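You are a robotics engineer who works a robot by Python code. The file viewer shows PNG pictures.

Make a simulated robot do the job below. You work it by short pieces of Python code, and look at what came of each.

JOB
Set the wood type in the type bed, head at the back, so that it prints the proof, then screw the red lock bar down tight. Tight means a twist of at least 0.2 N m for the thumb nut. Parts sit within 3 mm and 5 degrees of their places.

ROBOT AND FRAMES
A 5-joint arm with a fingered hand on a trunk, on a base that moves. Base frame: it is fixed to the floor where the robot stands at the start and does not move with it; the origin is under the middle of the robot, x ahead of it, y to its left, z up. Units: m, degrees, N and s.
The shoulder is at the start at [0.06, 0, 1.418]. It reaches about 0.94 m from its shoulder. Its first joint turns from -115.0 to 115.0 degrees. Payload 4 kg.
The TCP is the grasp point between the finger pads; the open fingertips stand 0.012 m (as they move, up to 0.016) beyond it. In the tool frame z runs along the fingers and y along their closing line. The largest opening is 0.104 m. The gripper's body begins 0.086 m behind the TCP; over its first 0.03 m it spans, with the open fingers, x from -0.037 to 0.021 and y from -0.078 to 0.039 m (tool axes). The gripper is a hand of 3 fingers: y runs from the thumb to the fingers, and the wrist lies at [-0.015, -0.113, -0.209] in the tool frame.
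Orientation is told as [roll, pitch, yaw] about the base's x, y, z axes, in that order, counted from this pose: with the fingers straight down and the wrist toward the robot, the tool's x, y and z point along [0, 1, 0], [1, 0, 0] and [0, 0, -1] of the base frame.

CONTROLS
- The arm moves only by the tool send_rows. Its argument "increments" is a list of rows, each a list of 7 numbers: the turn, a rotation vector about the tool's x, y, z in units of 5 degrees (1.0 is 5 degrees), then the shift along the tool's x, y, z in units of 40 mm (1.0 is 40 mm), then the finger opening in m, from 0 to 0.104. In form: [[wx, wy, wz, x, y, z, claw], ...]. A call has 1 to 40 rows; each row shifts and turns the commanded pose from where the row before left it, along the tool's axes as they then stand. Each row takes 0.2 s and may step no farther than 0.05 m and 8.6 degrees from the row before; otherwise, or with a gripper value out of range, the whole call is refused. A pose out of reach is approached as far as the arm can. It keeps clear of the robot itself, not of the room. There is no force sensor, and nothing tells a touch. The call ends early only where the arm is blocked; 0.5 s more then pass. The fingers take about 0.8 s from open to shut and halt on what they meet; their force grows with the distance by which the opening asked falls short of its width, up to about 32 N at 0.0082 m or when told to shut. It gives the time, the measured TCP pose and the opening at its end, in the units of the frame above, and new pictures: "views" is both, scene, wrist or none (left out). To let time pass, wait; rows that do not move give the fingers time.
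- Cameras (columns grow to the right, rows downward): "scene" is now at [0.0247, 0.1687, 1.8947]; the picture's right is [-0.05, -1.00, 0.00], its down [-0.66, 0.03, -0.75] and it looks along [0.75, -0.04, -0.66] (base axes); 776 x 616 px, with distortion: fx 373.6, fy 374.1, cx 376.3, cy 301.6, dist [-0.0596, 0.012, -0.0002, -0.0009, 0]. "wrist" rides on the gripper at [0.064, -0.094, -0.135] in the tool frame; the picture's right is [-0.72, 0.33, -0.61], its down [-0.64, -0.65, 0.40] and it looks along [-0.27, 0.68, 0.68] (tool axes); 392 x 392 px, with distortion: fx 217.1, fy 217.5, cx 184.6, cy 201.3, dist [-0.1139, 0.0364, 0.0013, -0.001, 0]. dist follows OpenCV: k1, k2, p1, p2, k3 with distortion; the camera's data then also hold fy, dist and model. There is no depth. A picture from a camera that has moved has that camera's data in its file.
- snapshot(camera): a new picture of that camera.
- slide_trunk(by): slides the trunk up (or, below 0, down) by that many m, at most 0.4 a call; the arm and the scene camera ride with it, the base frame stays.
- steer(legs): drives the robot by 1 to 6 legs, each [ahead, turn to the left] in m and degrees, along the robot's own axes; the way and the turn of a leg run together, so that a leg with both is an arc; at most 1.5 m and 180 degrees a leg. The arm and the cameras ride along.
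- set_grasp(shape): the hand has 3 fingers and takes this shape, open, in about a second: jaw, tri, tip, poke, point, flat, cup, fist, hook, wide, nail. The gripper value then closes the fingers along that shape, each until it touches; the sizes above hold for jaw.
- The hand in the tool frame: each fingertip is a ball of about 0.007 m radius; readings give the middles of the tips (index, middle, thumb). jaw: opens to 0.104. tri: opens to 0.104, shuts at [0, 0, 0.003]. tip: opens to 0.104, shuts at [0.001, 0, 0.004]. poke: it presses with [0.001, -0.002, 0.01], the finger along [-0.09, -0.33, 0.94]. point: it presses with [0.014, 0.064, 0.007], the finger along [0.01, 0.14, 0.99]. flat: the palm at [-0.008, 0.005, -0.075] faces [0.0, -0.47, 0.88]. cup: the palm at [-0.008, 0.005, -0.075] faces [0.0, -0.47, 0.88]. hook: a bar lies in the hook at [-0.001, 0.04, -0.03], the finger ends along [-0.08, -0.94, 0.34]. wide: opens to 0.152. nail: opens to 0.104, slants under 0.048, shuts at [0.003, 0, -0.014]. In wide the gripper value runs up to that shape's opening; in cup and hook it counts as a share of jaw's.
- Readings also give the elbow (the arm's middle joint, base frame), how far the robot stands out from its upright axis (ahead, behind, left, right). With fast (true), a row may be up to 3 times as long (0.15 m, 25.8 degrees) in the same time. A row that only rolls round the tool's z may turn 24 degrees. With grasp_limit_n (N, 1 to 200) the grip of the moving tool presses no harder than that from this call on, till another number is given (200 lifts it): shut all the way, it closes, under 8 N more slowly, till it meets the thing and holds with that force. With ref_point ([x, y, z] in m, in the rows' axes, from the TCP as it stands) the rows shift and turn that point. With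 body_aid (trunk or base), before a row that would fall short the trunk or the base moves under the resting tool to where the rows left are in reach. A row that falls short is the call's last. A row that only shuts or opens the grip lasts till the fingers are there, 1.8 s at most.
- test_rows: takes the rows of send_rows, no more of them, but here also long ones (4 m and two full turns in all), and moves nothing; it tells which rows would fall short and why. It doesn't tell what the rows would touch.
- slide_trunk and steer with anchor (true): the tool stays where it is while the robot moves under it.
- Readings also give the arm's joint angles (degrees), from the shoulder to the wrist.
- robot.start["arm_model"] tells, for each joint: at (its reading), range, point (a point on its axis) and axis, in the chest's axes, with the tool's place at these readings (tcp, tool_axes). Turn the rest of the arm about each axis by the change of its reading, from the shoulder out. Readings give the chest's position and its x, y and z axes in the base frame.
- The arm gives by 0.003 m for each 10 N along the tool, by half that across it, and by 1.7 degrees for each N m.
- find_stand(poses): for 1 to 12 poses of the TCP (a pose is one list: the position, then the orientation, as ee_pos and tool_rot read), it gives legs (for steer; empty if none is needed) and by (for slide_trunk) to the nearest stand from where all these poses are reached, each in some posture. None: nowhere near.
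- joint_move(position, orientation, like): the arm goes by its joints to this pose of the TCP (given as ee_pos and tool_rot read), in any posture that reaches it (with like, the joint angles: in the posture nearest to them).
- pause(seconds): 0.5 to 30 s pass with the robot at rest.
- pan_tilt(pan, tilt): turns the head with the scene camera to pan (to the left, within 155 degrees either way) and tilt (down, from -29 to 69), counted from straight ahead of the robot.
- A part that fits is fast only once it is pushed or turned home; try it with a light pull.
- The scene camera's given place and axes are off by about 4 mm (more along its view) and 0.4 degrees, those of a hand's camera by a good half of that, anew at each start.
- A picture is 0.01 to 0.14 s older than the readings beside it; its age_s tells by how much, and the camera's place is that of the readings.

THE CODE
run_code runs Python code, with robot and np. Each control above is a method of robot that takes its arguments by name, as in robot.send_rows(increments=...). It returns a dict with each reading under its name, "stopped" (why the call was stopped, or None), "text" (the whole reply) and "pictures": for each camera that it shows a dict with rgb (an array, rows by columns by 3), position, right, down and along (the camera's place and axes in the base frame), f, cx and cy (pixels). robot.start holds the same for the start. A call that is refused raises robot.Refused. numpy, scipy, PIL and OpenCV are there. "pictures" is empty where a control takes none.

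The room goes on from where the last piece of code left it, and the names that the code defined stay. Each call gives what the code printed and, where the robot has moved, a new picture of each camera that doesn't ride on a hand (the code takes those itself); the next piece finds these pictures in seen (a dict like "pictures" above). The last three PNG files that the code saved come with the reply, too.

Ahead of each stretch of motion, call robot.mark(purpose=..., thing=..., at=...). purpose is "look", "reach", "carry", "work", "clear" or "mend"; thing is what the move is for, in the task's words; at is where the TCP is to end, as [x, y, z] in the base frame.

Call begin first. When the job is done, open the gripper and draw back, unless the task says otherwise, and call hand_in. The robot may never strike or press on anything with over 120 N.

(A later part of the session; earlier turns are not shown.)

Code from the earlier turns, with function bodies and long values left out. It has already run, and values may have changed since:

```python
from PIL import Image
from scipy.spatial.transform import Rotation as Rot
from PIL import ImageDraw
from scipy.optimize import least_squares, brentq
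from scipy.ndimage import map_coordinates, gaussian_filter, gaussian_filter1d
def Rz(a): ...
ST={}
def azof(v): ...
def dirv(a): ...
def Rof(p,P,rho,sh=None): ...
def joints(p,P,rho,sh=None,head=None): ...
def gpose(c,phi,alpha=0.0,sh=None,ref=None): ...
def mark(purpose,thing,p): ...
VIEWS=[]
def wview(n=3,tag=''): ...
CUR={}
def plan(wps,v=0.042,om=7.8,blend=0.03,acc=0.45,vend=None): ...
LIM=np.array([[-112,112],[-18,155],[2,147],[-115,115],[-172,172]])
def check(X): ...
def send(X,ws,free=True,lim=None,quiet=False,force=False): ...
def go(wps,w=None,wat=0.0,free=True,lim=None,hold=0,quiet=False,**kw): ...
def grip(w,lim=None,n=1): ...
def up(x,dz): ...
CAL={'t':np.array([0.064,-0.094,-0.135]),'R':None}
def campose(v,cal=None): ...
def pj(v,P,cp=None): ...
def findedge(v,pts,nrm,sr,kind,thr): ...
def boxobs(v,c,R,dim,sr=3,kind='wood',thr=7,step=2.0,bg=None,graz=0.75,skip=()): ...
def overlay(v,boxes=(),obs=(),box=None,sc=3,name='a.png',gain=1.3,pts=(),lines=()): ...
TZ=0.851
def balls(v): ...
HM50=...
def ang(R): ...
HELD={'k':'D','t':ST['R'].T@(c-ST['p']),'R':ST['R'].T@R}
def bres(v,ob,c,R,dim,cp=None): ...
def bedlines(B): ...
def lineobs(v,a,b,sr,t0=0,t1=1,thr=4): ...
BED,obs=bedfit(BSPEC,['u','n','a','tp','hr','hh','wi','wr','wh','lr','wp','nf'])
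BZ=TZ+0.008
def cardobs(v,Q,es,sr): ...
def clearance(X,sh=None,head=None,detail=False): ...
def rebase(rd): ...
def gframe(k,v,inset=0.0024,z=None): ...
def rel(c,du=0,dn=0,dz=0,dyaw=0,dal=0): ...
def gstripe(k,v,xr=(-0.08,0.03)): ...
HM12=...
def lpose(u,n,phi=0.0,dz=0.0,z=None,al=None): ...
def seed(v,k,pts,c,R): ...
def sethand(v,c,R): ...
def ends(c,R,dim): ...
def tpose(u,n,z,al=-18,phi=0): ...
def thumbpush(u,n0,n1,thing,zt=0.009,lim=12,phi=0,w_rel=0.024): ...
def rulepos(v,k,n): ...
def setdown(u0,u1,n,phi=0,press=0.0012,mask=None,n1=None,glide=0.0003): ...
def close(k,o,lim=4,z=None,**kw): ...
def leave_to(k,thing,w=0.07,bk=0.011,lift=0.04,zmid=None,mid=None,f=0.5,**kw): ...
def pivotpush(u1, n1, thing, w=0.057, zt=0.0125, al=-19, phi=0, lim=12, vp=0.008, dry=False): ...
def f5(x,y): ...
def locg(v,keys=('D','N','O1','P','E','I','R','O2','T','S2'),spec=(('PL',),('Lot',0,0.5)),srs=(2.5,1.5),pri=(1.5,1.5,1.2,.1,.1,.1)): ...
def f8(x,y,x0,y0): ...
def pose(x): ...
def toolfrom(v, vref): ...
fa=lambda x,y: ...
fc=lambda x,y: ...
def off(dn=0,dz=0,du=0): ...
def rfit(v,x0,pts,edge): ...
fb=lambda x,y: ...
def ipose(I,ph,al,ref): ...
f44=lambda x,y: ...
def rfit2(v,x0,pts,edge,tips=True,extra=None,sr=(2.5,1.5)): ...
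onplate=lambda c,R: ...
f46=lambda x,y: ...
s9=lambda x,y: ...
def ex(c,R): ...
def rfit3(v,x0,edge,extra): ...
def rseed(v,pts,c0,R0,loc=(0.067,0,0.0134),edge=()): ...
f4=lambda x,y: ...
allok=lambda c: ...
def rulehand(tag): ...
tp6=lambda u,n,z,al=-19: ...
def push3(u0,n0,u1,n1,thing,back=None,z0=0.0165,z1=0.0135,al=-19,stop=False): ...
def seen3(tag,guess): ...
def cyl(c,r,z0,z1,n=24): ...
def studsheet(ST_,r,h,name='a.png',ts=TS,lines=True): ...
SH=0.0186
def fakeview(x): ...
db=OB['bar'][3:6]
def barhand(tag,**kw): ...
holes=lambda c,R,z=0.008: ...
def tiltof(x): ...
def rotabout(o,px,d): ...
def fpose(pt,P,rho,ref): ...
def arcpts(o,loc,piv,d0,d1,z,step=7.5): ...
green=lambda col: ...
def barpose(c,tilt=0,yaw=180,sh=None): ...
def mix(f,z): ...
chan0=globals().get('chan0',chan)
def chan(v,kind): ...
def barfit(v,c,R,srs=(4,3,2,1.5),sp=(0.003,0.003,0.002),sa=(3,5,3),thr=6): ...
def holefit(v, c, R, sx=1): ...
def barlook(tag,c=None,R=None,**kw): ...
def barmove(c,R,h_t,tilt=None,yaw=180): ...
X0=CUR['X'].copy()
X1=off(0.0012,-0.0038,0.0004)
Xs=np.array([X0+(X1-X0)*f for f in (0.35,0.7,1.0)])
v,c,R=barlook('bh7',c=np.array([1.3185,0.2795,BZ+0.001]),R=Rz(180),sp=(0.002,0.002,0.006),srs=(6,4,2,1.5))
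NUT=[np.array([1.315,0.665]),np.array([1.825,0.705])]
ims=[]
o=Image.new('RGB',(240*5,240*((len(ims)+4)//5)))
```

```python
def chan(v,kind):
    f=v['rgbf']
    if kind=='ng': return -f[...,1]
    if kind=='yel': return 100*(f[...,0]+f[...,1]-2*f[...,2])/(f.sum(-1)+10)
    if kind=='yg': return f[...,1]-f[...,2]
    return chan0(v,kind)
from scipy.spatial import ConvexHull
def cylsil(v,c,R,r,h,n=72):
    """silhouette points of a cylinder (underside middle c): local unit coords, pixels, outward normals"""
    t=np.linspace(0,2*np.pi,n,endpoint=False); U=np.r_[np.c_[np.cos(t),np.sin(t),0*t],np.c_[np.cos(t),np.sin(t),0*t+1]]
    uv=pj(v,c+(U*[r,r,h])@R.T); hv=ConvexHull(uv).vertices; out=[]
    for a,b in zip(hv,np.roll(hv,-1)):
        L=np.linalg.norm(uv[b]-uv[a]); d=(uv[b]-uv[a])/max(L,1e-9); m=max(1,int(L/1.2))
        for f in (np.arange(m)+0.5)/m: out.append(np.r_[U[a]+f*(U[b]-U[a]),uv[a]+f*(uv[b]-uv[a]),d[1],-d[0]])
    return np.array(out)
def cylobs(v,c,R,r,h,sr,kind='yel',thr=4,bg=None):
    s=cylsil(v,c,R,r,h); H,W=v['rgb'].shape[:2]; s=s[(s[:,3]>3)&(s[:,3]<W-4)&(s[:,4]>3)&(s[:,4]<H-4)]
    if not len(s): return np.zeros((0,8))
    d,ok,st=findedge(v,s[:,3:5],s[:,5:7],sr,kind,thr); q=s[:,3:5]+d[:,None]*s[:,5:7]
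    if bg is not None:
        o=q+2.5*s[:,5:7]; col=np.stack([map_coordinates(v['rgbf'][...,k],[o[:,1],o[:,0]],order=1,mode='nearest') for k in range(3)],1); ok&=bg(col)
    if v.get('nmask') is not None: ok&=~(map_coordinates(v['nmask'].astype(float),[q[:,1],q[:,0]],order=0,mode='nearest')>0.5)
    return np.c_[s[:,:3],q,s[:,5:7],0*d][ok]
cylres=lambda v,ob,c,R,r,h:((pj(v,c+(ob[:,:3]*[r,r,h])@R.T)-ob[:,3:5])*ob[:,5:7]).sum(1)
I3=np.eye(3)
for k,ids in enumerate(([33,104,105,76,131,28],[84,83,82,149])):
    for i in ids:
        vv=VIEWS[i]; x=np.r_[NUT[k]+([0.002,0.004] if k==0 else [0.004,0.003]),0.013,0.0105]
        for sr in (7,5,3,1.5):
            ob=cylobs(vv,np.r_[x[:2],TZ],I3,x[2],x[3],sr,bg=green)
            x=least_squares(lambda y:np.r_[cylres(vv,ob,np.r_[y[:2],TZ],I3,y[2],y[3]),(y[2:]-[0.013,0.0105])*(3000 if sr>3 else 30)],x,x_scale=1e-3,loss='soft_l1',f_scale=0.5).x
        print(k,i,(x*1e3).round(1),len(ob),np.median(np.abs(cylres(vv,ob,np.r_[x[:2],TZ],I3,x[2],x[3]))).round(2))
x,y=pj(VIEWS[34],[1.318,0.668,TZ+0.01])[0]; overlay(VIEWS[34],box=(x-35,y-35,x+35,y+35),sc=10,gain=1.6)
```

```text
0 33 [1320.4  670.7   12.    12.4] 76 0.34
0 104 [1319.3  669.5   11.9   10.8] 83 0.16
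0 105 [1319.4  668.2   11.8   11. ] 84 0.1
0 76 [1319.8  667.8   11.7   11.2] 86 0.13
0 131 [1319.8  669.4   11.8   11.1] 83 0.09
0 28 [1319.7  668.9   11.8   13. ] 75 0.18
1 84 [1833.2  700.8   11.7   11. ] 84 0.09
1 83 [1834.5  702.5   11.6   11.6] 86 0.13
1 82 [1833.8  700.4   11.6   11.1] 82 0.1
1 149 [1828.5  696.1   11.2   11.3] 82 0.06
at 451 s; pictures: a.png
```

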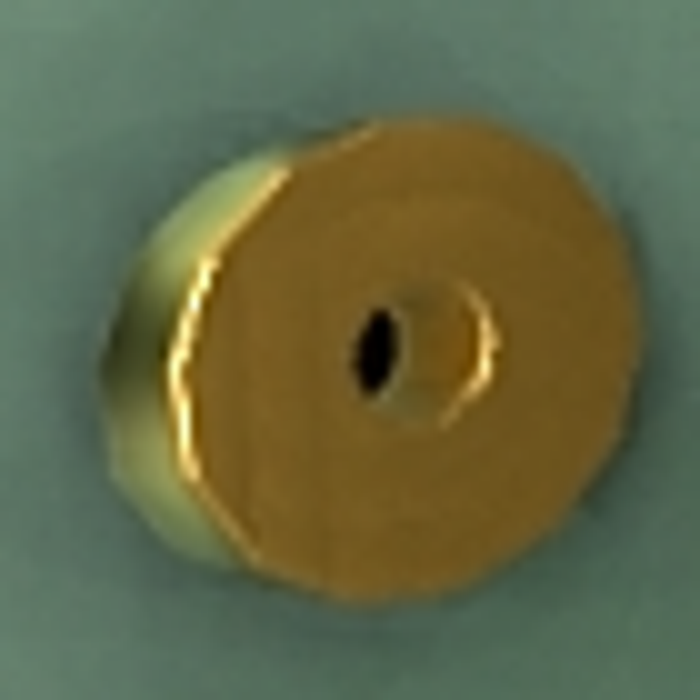

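```python
NUT=[np.array([1.3196,0.669]),np.array([1.8335,0.701])]; NR,NH=0.0117,0.011
STUD=[np.array([1.264,0.2688]),np.array([1.373,0.2690])]
fwd=dirv(ST['head'])
for d in (0,0.07,0.10,0.13):
    sh=ST['sh']+d*fwd; print('--- drive',d,sh.round(3))
    for k,s in enumerate(STUD):
        az=azof(np.r_[s,0]-sh); out=[]
        for ps in (60,45,30,15,0,-15,-30,-45,-60):
            try:
                X_,th=gpose((s[0],s[1]-0.004,BZ+0.016),az+ps,0,sh); j,L=joints(X_[:3],X_[3],X_[4],sh)
                out.append('%d: th %.0f J%s%s'%(ps,th,np.round(j).astype(int).tolist(),'!' if (j<LIM[:,0]).any() or (j>LIM[:,1]).any() else ''))
            except Exception as e: out.append('%d: x'%ps)
        print('stud',k,'az %.0f'%az); print('   '+'\n   '.join(out))
    for nn in NUT:
        az=azof(np.r_[nn,0]-sh); X_,th=gpose((*nn,TZ+0.006),az,0,sh); print('nut',th.round(1),joints(X_[:3],X_[3],X_[4],sh))
```

```text
--- drive 0 [1.394 0.08  1.418]
stud 0 az 35
   60: th -67 J[-45, 121, 113, -126, -76]!
   45: th -38 J[-42, 104, 129, -103, -52]
   30: th -23 J[-39, 96, 132, -90, -35]
   15: th -12 J[-36, 93, 133, -84, -19]
   0: th -2 J[-34, 92, 133, -82, -3]
   -15: th 7 J[-31, 94, 132, -84, 12]
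   -30: th 18 J[-29, 98, 131, -89, 29]
   -45: th 33 J[-27, 105, 127, -101, 47]
   -60: th 64 J[-26, 124, 110, -123, 73]!
stud 1 az 6
   60: th -63 J[-18, 124, 116, -129, -73]!
   45: th -37 J[-15, 109, 130, -109, -51]
   30: th -23 J[-11, 102, 133, -98, -35]
   15: th -12 J[-8, 98, 135, -91, -19]
   0: th -3 J[-4, 97, 135, -89, -5]
   -15: th 6 J[-1, 99, 134, -91, 10]
   -30: th 16 J[1, 102, 133, -95, 26]
   -45: th 30 J[4, 109, 129, -105, 44]
   -60: th 54 J[5, 124, 116, -122, 67]!
Traceback (most recent call last):
  File "code221", line 15, in <module>
    az=azof(np.r_[nn,0]-sh); X_,th=gpose((*nn,TZ+0.006),az,0,sh); print('nut',th.round(1),joints(X_[:3],X_[3],X_[4],sh))
                                                                              ^^^^^^^^
AttributeError: 'float' object has no attribute 'round'
at 451 s; pictures: none, as the robot has not moved
```

```python
for d in (0.07,0.10,0.13,0.16):
    sh=ST['sh']+d*fwd; print('--- drive',d,sh.round(3))
    for k,s in enumerate(STUD):
        az=azof(np.r_[s,0]-sh); out=[]
        for ps in (60,45,30,0,-30,-45,-60):
            try:
                X_,th=gpose((s[0],s[1]-0.004,BZ+0.016),az+ps,0,sh); j,L=joints(X_[:3],X_[3],X_[4],sh)
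                out.append('%d: th %.0f J%s%s'%(ps,th,np.round(j).astype(int).tolist(),'!' if (j<LIM[:,0]).any() or (j>LIM[:,1]).any() else ''))
            except Exception as e: out.append('%d: x'%ps)
        print('stud',k,'az %.0f'%az); print('   '+'\n   '.join(out))
    for nn in NUT:
        az=azof(np.r_[nn,0]-sh); X_,th=gpose((*nn,TZ+0.006),az,0,sh); print('nut',round(th,1),joints(X_[:3],X_[3],X_[4],sh))
print(robot.start['text'][:3000])
```

```text
--- drive 0.07 [1.396 0.15  1.418]
stud 0 az 48
   60: th -59 J[-61, 123, 118, -128, -70]!
   45: th -35 J[-57, 110, 130, -110, -50]
   30: th -22 J[-54, 103, 134, -99, -34]
   0: th -2 J[-47, 99, 135, -91, -4]
   -30: th 17 J[-40, 104, 133, -98, 26]
   -45: th 30 J[-38, 111, 129, -107, 44]
   -60: th 54 J[-37, 125, 116, -124, 67]!
stud 1 az 11
   60: th -51 J[-27, 128, 122, -130, -64]!
   45: th -33 J[-22, 118, 131, -117, -47]!
   30: th -21 J[-17, 112, 135, -109, -33]
   0: th -4 J[-8, 108, 136, -102, -6]
   -30: th 13 J[1, 112, 135, -106, 21]
   -45: th 23 J[4, 117, 131, -112, 36]
   -60: th 39 J[7, 126, 124, -122, 54]!
nut -1.2 (array([ -8.4429,  83.2796,  91.1255, -31.4706,  -1.9294]), np.float64(0.5393874724475434))
nut -0.9 (array([ 38.0484, 103.1799,  33.6195,   6.1415,  -1.4713]), np.float64(0.6860012571329424))
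--- drive 0.1 [1.397 0.18  1.418]
stud 0 az 56
   60: th -56 J[-70, 124, 120, -128, -68]!
   45: th -34 J[-66, 112, 131, -112, -49]
   30: th -21 J[-62, 105, 134, -102, -33]
   0: th -3 J[-55, 102, 136, -94, -4]
   -30: th 16 J[-48, 107, 134, -100, 25]
   -45: th 29 J[-45, 113, 130, -109, 42]
   -60: th 51 J[-44, 126, 118, -124, 64]!
stud 1 az 15
   60: th -44 J[-34, 129, 125, -129, -58]!
   45: th -30 J[-28, 122, 131, -119, -44]!
   30: th -20 J[-22, 117, 134, -113, -31]
   0: th -5 J[-11, 114, 136, -107, -7]
   -30: th 10 J[0, 117, 135, -109, 17]
   -45: th 19 J[4, 121, 132, -114, 30]
   -60: th 32 J[8, 127, 127, -121, 46]!
nut -1.2 (array([ -8.9615,  82.4774,  96.7218, -36.2665,  -2.034 ]), np.float64(0.517123484062836))
nut -0.9 (array([39.6051, 97.1763, 47.3762, -1.6121, -1.5193]), np.float64(0.6656101807396828))
--- drive 0.13 [1.398 0.21  1.418]
stud 0 az 66
   60: th -54 J[-81, 125, 121, -128, -66]!
   45: th -34 J[-77, 113, 131, -113, -48]
   30: th -21 J[-73, 107, 135, -104, -33]
   0: th -3 J[-64, 104, 136, -97, -4]
   -30: th 15 J[-57, 108, 134, -102, 25]
   -45: th 28 J[-55, 115, 130, -110, 41]
   -60: th 48 J[-53, 127, 119, -124, 62]!
stud 1 az 23
   60: th -37 J[-46, 130, 127, -128, -51]!
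   45: th -27 J[-39, 125, 132, -121, -40]!
   30: th -19 J[-32, 121, 134, -116, -29]!
   0: th -5 J[-17, 119, 136, -112, -9]
   -30: th 7 J[-4, 121, 135, -113, 12]
   -45: th 14 J[3, 123, 133, -116, 22]!
   -60: th 22 J[9, 128, 130, -120, 34]!
nut -1.3 (array([ -9.547 ,  82.0928, 101.845 , -41.0071,  -2.1504]), np.float64(0.4956608193188427))
nut -0.9 (array([41.2722, 93.3761, 56.8913, -7.3277, -1.5693]), np.float64(0.6458807083177186))
--- drive 0.16 [1.399 0.24  1.418]
stud 0 az 78
   60: th -52 J[-93, 125, 122, -128, -65]!
   45: th -33 J[-89, 114, 131, -114, -47]
   30: th -21 J[-84, 109, 135, -105, -32]
   0: th -3 J[-76, 105, 136, -98, -4]
   -30: th 15 J[-69, 110, 134, -103, 24]
   -45: th 27 J[-66, 116, 130, -111, 40]
   -60: th 47 J[-64, 127, 120, -124, 61]!
code11:20: RuntimeWarning: invalid value encountered in arcsin
  v=np.array(p)-sh; rr=np.hypot(v[0],v[1]); az=azof(v)-np.degrees(np.arcsin(d/rr))
numpy/linalg/_linalg.py:2431: RuntimeWarning: invalid value encountered in det
  r = _umath_linalg.det(a, signature=signature)
stud 1 az 42
   60: th -28 J[-71, 130, 130, -125, -42]!
   45: th -22 J[-62, 127, 132, -122, -34]!
   30: th -16 J[-53, 125, 133, -119, -26]!
   0: th -6 J[-35, 123, 135, -116, -11]!
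   -30: th 3 J[-17, 125, 134, -116, 4]!
   -45: th 7 J[-8, 126, 133, -117, 12]!
   -60: x
nut -1.4 (array([-10.2131,  82.1161, 106.544 , -45.7319,  -2.2805]), np.float64(0.47510501456458337))
nut -1.0 (array([ 43.059 ,  90.5792,  64.5115, -12.1517,  -1.6214]), np.float64(0.6268653104970685))
time_s: 0.0
ee_pos: [0.3092, -0.1367, 0.9562]
tool_rot: [3.2, -28.1, -35.1]
width: 0.1035
shape: jaw
fingertips: [[0.006, 0.0585, 0.0031], [-0.0109, 0.059, 0.0034], [-0.0001, -0.0596, 0.0031]]
joint angles: [32.2, 96.5, 0.0, 133.4, 0.0, -115.2, 3.1]
elbow: [0.3414, -0.1789, 1.3424]
trunk travel left (down, up): [-0.931, 0.059]
robot x, y, heading: [-0.0038, -0.0017, -0.0]
stands out: [0.426, 0.286, 0.326, 0.326]
chest position: [-0.0003, 0.0005, 1.419]
chest axes: [[1.0, 0.0, 0.0], [0.0, 1.0, 0.0], [0.0, 0.0, 1.0]]
head pan, tilt: [-2.8, 41.6]
at 451 s; pictures: none, as the robot has not moved
```

```python
def npose(pt,ps,al=0,ref=None):
    az=azof(np.r_[pt[:2],0]-ST['sh']); return gpose(pt,az+ps,al,ref=ref)
def pose_th(pt,th,al=0,ref=None):
    ps=brentq(lambda p:npose(pt,p,al,ref)[1]-th,-50,50); return npose(pt,ps,al,ref)[0],ps
for ps in (45,20,0,-20,-45):
    X_,th=npose((1.264,0.265,BZ+0.016),ps); print(ps,round(th,1),clearance(X_,detail=True))
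Xp,ps=pose_th((*NUT[0],TZ+0.034),-15); print(Xp,ps,joints(Xp[:3],Xp[3],Xp[4]))
X0=CUR['X'].copy()
def mix(A,B,f,z):
    x=A+(B-A)*f; x[2]=z; return x
wps=[up(X0,0.03),mix(X0,Xp,0.2,0.935),mix(X0,Xp,0.85,0.925),Xp]
Xs,_=plan(wps); print(len(Xs),clearance(Xs),check(Xs)[1].any())
```

```text
45 -38.4 {'table': 0.016, 'wall': 0.539, 'card': 0.174, 'rwall': 0.547, 'body,wrist,cam,fore': [0.225, 0.384, 0.373, 0.27]}
20 -15.4 {'table': 0.022, 'wall': 0.52, 'card': 0.162, 'rwall': 0.569, 'body,wrist,cam,fore': [0.2, 0.358, 0.35, 0.291]}
0 -2.4 {'table': 0.023, 'wall': 0.501, 'card': 0.158, 'rwall': 0.567, 'body,wrist,cam,fore': [0.196, 0.353, 0.333, 0.296]}
-20 10.3 {'table': 0.022, 'wall': 0.491, 'card': 0.168, 'rwall': 0.556, 'body,wrist,cam,fore': [0.207, 0.361, 0.322, 0.29]}
-45 32.0 {'table': 0.018, 'wall': 0.495, 'card': 0.183, 'rwall': 0.531, 'body,wrist,cam,fore': [0.238, 0.386, 0.326, 0.265]}
[  1.3182   0.6705   0.8896  -2.5171 -23.9977] 19.119799976612477 (array([ -8.9783,  82.315 ,  81.6662, -23.5483, -23.9977]), np.float64(0.5740727332835192))
13 {'table': 0.031, 'wall': 0.096, 'card': 0.142, 'rwall': 0.52} False
at 451 s; pictures: none, as the robot has not moved
```

```python
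mark('reach','thumb nut',(*NUT[0],TZ+0.009))
rd=go(wps,w=0.040,wat=1.0,blend=[0.015,0.06,0.04])
v=wview(3,'pren1')
def nutfit(v,c,z=TZ,srs=(7,5,3,1.5),bg=green,kind='yel',thr=4):
    x=np.array(c[:2],float)
    for sr in srs:
        ob=cylobs(v,np.r_[x,z],I3,NR,NH,sr,bg=bg,kind=kind,thr=thr)
        x=least_squares(lambda y:cylres(v,ob,np.r_[y,z],I3,NR,NH),x,x_scale=1e-3,loss='soft_l1',f_scale=0.5).x
    print('nut',x.round(4),len(ob),'res %.2f'%np.median(np.abs(cylres(v,ob,np.r_[x,z],I3,NR,NH)))); return x,ob
x,ob=nutfit(v,NUT[0]); print(ST['tips'])
overlay(v,obs=[ob],lines=cyl(x,NR,TZ,TZ+NH)+balls(v),box=(90,150,270,330),sc=5,gain=1.5)
```

```text
t 454.0 rows 13 err mm [0.8 3.4 0.4] deg [0.2 0.1 0.1] w 0.041  
nut [1.319  0.6689] 81 res 0.23
[[ 0.0013  0.0267  0.0042]
 [-0.0085 -0.0026 -0.0472]
 [-0.0006 -0.0277  0.0031]]
at 454 s; pictures: scene, a.png
```

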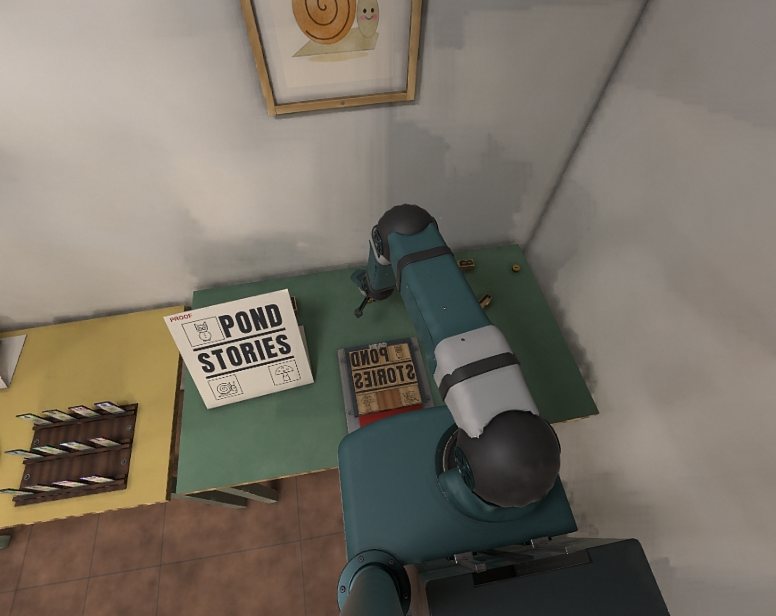

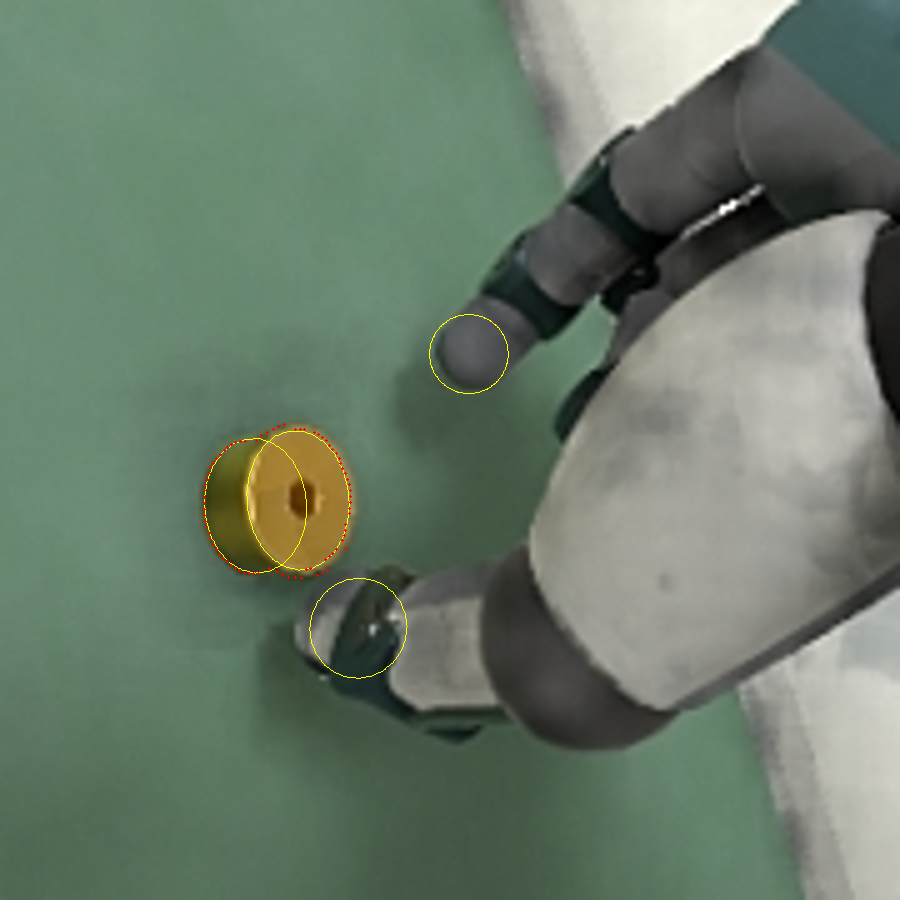

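```python
NUT[0]=x.copy()
err=ST['p']-CUR['p']
Xg,ps=pose_th(np.r_[x,TZ+0.0072]-err*[1,1,0.5],-15,ref=np.array([0.0003,-0.001,0.0036]))
rd=go([Xg],v=0.014,free=False)
for i in (0,2): print((ST['p']+ST['R']@ST['tips'][i]-np.r_[x,TZ]).round(4))
v=wview(2,'atn1'); x2,ob=nutfit(v,x,srs=(3,1.5))
print('nut in tool',(ST['R'].T@(np.r_[x2,TZ+0.007]-ST['p'])).round(4))
overlay(v,obs=[ob],lines=cyl(x2,NR,TZ,TZ+NH)+balls(v),box=(110,180,230,300),sc=7,gain=1.5)
```

```text
t 455.4 rows 5 err mm [ 0.6 -1.6 -0.1] deg [0.1 0.2 0.1] w 0.0406  
[-0.0121  0.0218  0.0072]
[ 0.0128 -0.0268  0.0076]
nut [1.3196 0.669 ] 76 res 0.18
nut in tool [-0.0015  0.0018  0.0041]
at 455 s; pictures: scene, a.png
```

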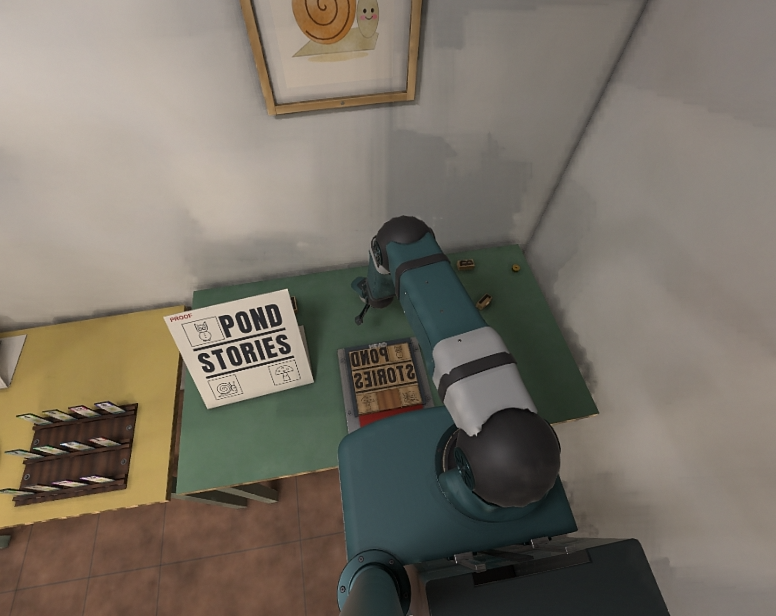

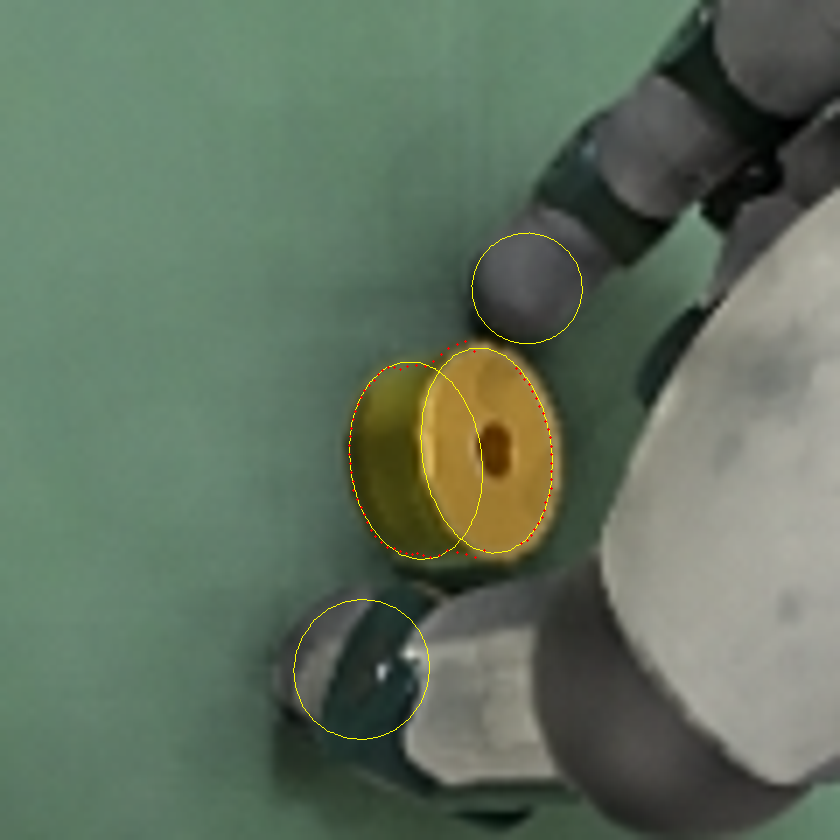

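```python
grip(0.0,lim=5); grip(0.0)
v=wview(3,'n1held'); x3,ob=nutfit(v,x2+ST['R'][:2,1]*(-0.003),srs=(5,3,1.5))
HELD.update(k='nut',t=ST['R'].T@(np.r_[x3,TZ]-ST['p']),R=ST['R'].T@I3)
for i in (0,2): print('tip from nut',(ST['R'].T@(ST['p']+ST['R']@ST['tips'][i]-np.r_[x3,TZ+0.007])).round(4))
overlay(v,obs=[ob],lines=cyl(x3,NR,TZ,TZ+NH)+balls(v),box=(110,180,230,300),sc=7,gain=1.5)
```

```text
grip t 456.1 w 0.0266 tips [0.0, 0.0196, 0.0038] [0.0, -0.0214, 0.003] dp [ 0.5 -1.4  0.1]
grip t 456.9 w 0.0187 tips [0.0015, 0.0163, 0.004] [0.0003, -0.0183, 0.0029] dp [ 0.5 -1.7  0.2]
nut [1.3216 0.6665] 40 res 0.12
tip from nut [ 0.0036  0.0175 -0.0005]
tip from nut [ 0.0024 -0.0171 -0.0016]
at 457 s; pictures: scene, a.png
```

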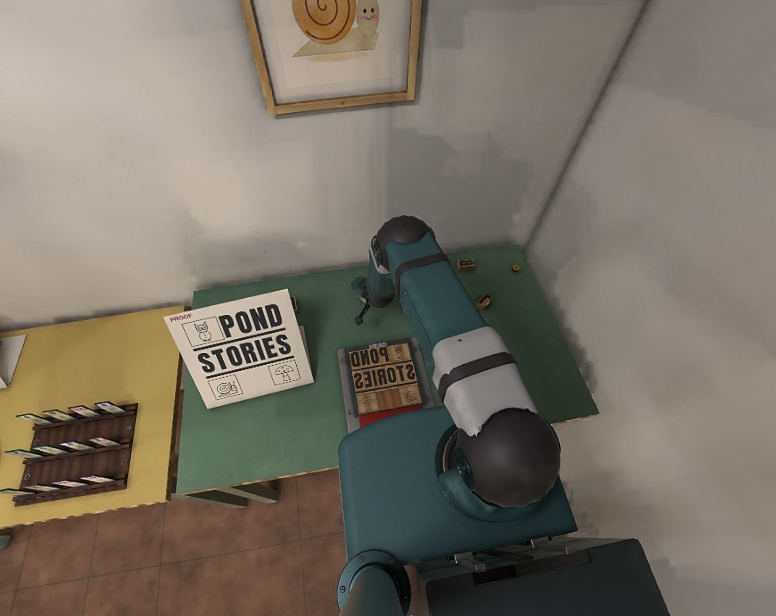

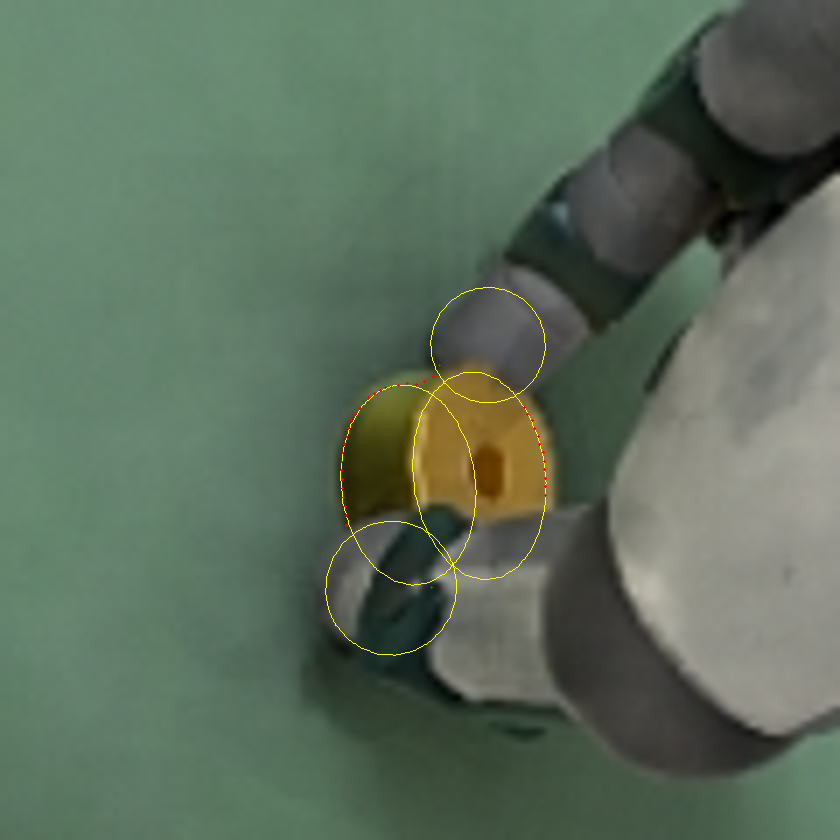

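```python
def topfit(v,c,R,tilt=False,srs=(3,2,1.5),show=False,r=None):
    """the nut's top face (bright) and its hole; c is the underside middle"""
    t=np.linspace(0,2*np.pi,60,endpoint=False); U=np.c_[np.cos(t),np.sin(t),0*t]; top0=c+R[:,2]*NH; x=np.zeros(6); x[5]=(NR if r is None else r)*1e3
    def pose(x): return top0+np.r_[x[:2],x[2]]/1e3,Rot.from_rotvec(np.radians([x[3],x[4],0])).as_matrix()@R
    for sr in srs:
        T,R_=pose(x); obs=[]
        for rr,sg in ((x[5]/1e3,1),(0.0029,-1)):
            uv=pj(v,T+rr*U@R_.T); tg=np.roll(uv,-1,0)-np.roll(uv,1,0); nr=np.c_[tg[:,1],-tg[:,0]]; nr/=np.linalg.norm(nr,axis=1,keepdims=True); nr*=np.sign(((uv-uv.mean(0))*nr).sum())*sg
            d,ok,st=findedge(v,uv,nr,sr if sg>0 else min(sr,2),'rb',8); q=uv+d[:,None]*nr
            if sg<0: ok&=(np.arange(60)%3==0)
            obs.append((U[ok],q[ok],nr[ok]))
        def fr(x):
            T,R_=pose(x); e=np.concatenate([((pj(v,T+rr*u@R_.T)-q)*n).sum(1) for rr,(u,q,n) in zip((x[5]/1e3,0.0029),obs) if len(u)])/0.4
            return np.r_[np.sign(e)*np.sqrt(np.log1p(e*e)),x[:2]/5,x[2]/(1.0 if tilt else 0.01),x[3:5]/(8 if tilt else 0.01),(x[5]-NR*1e3)/(0.05 if tilt else 1)]
        x=least_squares(fr,x).x
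    T,R_=pose(x); ob=np.concatenate([np.c_[u,q,n,q[:,0]] for u,q,n in obs])
    return T-R_[:,2]*NH,R_,x,ob
chan1=chan
def chan(v,kind):
    if kind=='rb': return v['rgbf'][...,0]-v['rgbf'][...,2]
    return chan1(v,kind)
for vv,xx in ((VIEWS[-3],x),(VIEWS[-2],x2),(v,x3)):
    c_,R_,p_,ob=topfit(vv,np.r_[xx,TZ],I3); print(vv['tag'],c_.round(4),p_.round(2),len(ob),'in tool',(vv['tR'].T@(c_+[0,0,.007]-vv['tp'])*1e3).round(1))
overlay(v,obs=[ob],lines=cyl(c_,p_[5]/1e3,TZ,TZ+NH)+balls(v),box=(140,200,210,290),sc=10,gain=1.5)
```

```text
pren1 [1.319  0.6692 0.8524] [-0.02  0.25  0.    0.   -0.   12.37] 63 in tool [ 9.9 -4.3 29. ]
atn1 [1.3199 0.6694 0.8524] [ 0.31  0.37  0.    0.   -0.   12.34] 63 in tool [-1.9  2.   4.2]
n1held [1.3219 0.6667 0.8524] [ 0.27  0.19  0.    0.   -0.   12.54] 36 in tool [-2.5 -1.2  4.6]
at 457 s; pictures: a.png
```

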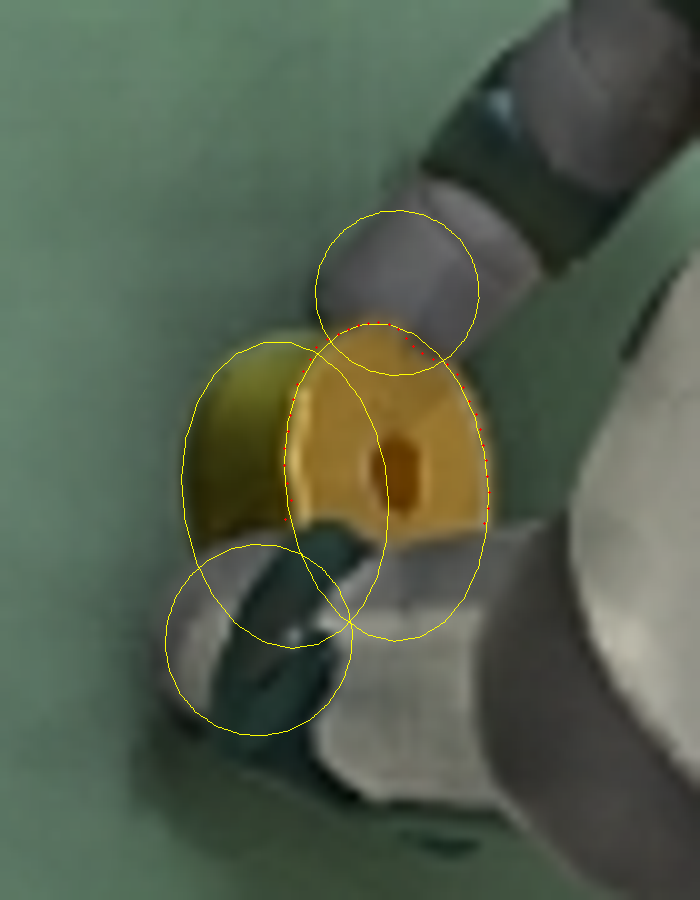

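```python
NR=0.0122
xh=ST['R'][:,0].copy(); xh[2]=0; xh/=np.linalg.norm(xh)
X1=CUR['X'].copy(); X1[:3]+=-0.0032*xh
send(np.array([CUR['X'],CUR['X'],X1,X1]),[0.029]*4,free=False)
v=wview(2,'atn1b'); c_,R_,p_,ob=topfit(v,c_,I3); print('in tool',(v['tR'].T@(c_+[0,0,.007]-v['tp'])*1e3).round(1),ST['tips'][[0,2]])
overlay(v,obs=[ob],lines=cyl(c_,p_[5]/1e3,TZ,TZ+NH)+balls(v),box=(140,200,210,290),sc=10,gain=1.5)
```

```text
t 458.7 rows 4 err mm [ 1.4 -1.5  0.2] deg [0.1 0.  0.3] w 0.0292  
in tool [ 0.5 -0.2  3.8] [[ 0.0019  0.0212  0.0039]
 [ 0.     -0.0231  0.003 ]]
at 459 s; pictures: scene, a.png
```

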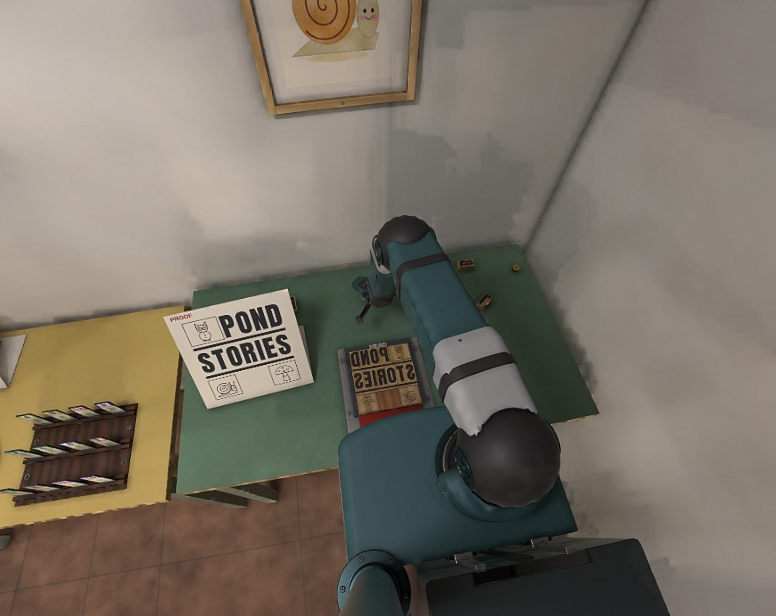

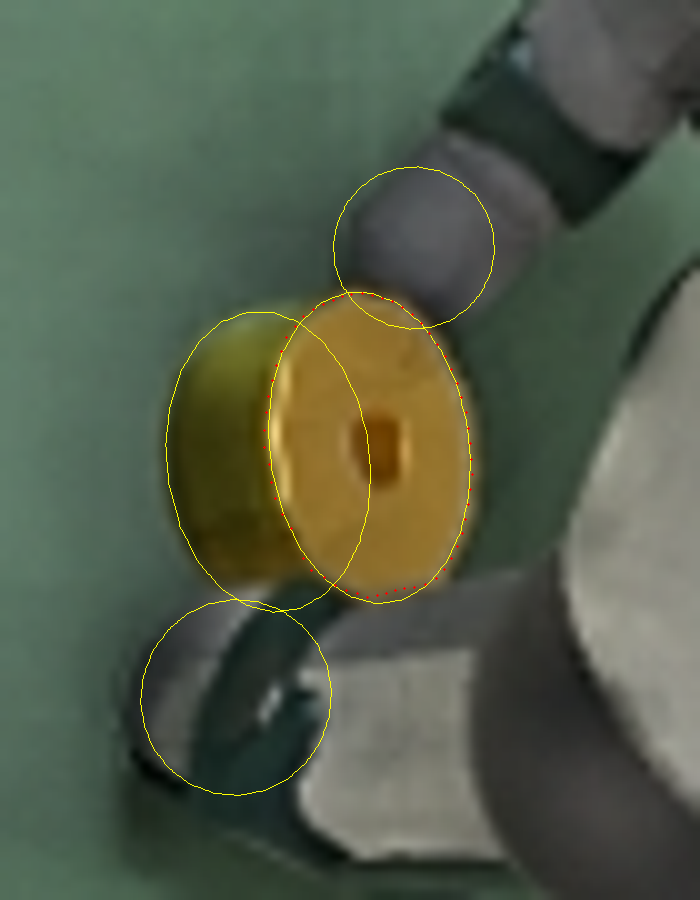

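```python
grip(0.0,lim=5); 
if ST['w']>0.021: grip(0.0)
v=wview(2,'n1held'); c_,R_,p_,ob=topfit(v,c_,I3); print('in tool',(v['tR'].T@(c_+[0,0,.007]-v['tp'])*1e3).round(1),ST['tips'][[0,2]])
vheld1=v
HELD.update(k='nut',t=ST['R'].T@(c_-ST['p']),R=ST['R'].T@I3)
def nutpose(cn,X0=None):
    """pose that holds the nut level with its underside middle at cn (arm frame)"""
    ax=HELD['R'][:,2]
    def fr(x):
        R=Rof(x[:3],x[3],x[4]); return np.r_[(x[:3]+R@HELD['t']-cn)*1e3,np.degrees((R@ax)[:2])]
    return least_squares(fr,np.r_[cn,CUR['X'][3:]] if X0 is None else X0,x_scale=[.001,.001,.001,1,1]).x
Xh=nutpose(np.array([1.2637,0.2652,BZ+0.0245])); X0=CUR['X'].copy(); print(Xh)
wps=[up(X0,0.025),mix(X0,Xh,0.15,0.917),mix(X0,Xh,0.9,0.915),Xh]
Xs,_=plan(wps,blend=[0.012,0.04,0.025]); print(len(Xs),clearance(Xs),check(Xs)[1].any())
assert abs((v['tR'].T@(c_+[0,0,.007]-v['tp']))[0]-ST['tips'][[0,2],0].mean())<0.002
mark('carry','thumb nut',Xh)
rd=go(wps,blend=[0.012,0.04,0.025],v=[0.02,0.04,0.04,0.025])
v=wview(3,'n1hov'); v['mask']=HM12
c=ST['p']+ST['R']@HELD['t']; R=ST['R']@HELD['R']; print(c,ang(R),ST['tips'][[0,2]])
overlay(v,lines=[(c+R@a,c+R@b) for a,b in cyl((0,0),NR,0,NH)]+sum([cyl(s,0.003,BZ+0.008,BZ+SH) for s in STUD],[]),sc=2.7,gain=1.4)
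```

```text
grip t 459.4 w 0.0181 tips [-0.0002, 0.0183, 0.0046] [0.0, -0.0184, 0.0036] dp [ 1.5 -1.8  0.5]
in tool [ 0.5 -0.2  4.1] [[-0.0002  0.0183  0.0046]
 [ 0.     -0.0184  0.0036]]
[  1.2632   0.2649   0.8967  -2.6117 -23.9491]
13 {'table': 0.014, 'wall': 0.097, 'card': 0.121, 'rwall': 0.565} False
t 463.1 rows 15 err mm [ 1.1 -1.   1. ] deg [-0.3  0.1  0. ] w 0.0198  
[1.2648 0.2641 0.8866] [28.0007 -0.2231  0.2241] [[-0.0001  0.0171  0.004 ]
 [ 0.0002 -0.0172  0.002 ]]
at 463 s; pictures: scene, a.png
```

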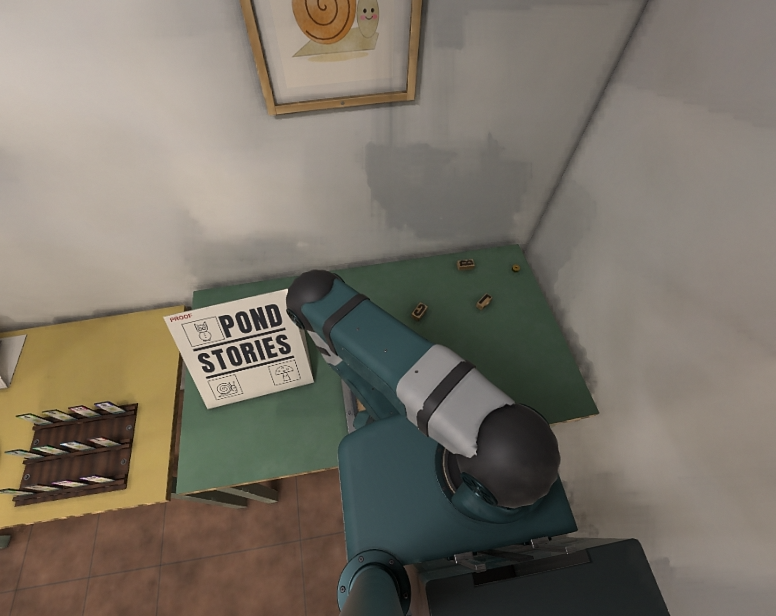

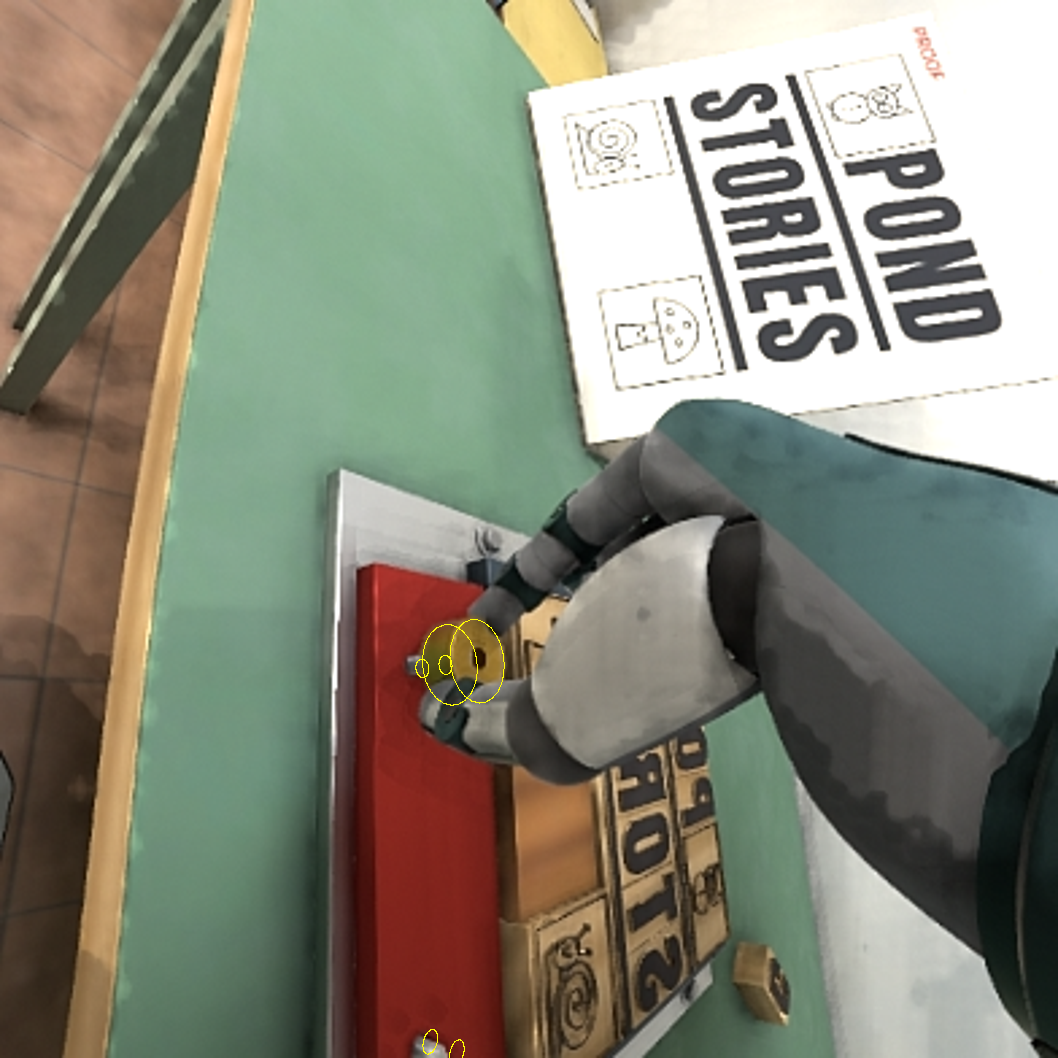

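```python
BARC,BARR=np.array([1.3186,0.2797,BZ+0.0005]),Rz(180.2)
def locbar(v,srs=(6,4,2,1.5),pri=(2,3,0.8,.1,.1,.1),spec=(('PL',0.6,1),('PF',))):
    v['d']=np.array([0,0.003,0,0,0,0.]); Ls=bedlines(BED)
    for sr in srs:
        ob=boxobs(v,BARC,BARR,db,sr=sr,kind='red',thr=7,step=1.5,graz=0.2) if sr>2 else boxobs(v,BARC,BARR,db,sr=sr,kind='ng',thr=6,step=1.5,graz=0.2)
        ol=[(k,lineobs(v,*Ls[k],min(sr,3),*rg)) for k,*rg in spec]; ol=[o for o in ol if len(o[1])>3]
        def fr(x):
            v['d']=np.r_[x[:3]/1e3,np.radians(x[3:])]
            e=np.concatenate([bres(v,ob,BARC,BARR,db)]+[((pj(v,Ls[k][0]+o[:,:1]*(Ls[k][1]-Ls[k][0]))-o[:,3:5])*o[:,5:7]).sum(1)/1.5 for k,o in ol])
            return np.r_[np.sign(e)*np.sqrt(np.log1p(e*e)),(x-[0,3,0,0,0,0])/np.array(pri)]
        so=least_squares(fr,np.r_[v['d'][:3]*1e3,np.degrees(v['d'][3:])]); fr(so.x)
    print('view shift',so.x.round(2),len(ob)); return ob
ob=locbar(v)
def toolloc(v):
    cp=campose(v); Rt=cp[1]@CAL['R'].T; return cp[0]-Rt@CAL['t'],Rt
pt,Rt=toolloc(v); c=pt+Rt@HELD['t']; R=Rt@HELD['R']
c_,R_,p_,ob2=topfit(v,c,R); print('nut',c_.round(4),c_[2]-BZ,p_.round(2))
nl=lambda c,R,r=None:[(c+R@a,c+R@b) for a,b in cyl((0,0),NR if r is None else r,0,NH)]
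overlay(v,[(BARC,BARR,db)],[ob],lines=sum([cyl(s,0.003,BZ+0.0085,BZ+SH) for s in STUD],[]),box=(110,160,280,392),sc=4.4,gain=1.3)
overlay(v,obs=[ob2],lines=nl(c_,R_)+cyl(STUD[0],0.003,BZ+0.0085,BZ+SH),box=(135,215,200,280),sc=14,gain=1.6,name='b.png')
overlay(v,box=(135,215,200,280),sc=14,gain=1.6,name='c.png')
```

```text
view shift [ 0.32  5.71 -0.48 -0.03  0.07 -0.06] 84
nut [1.2644 0.2696 0.886 ] 0.024987985092710385 [-0.67 -0.19  0.    0.   -0.   11.93]
at 463 s; pictures: a.png, b.png, c.png
```

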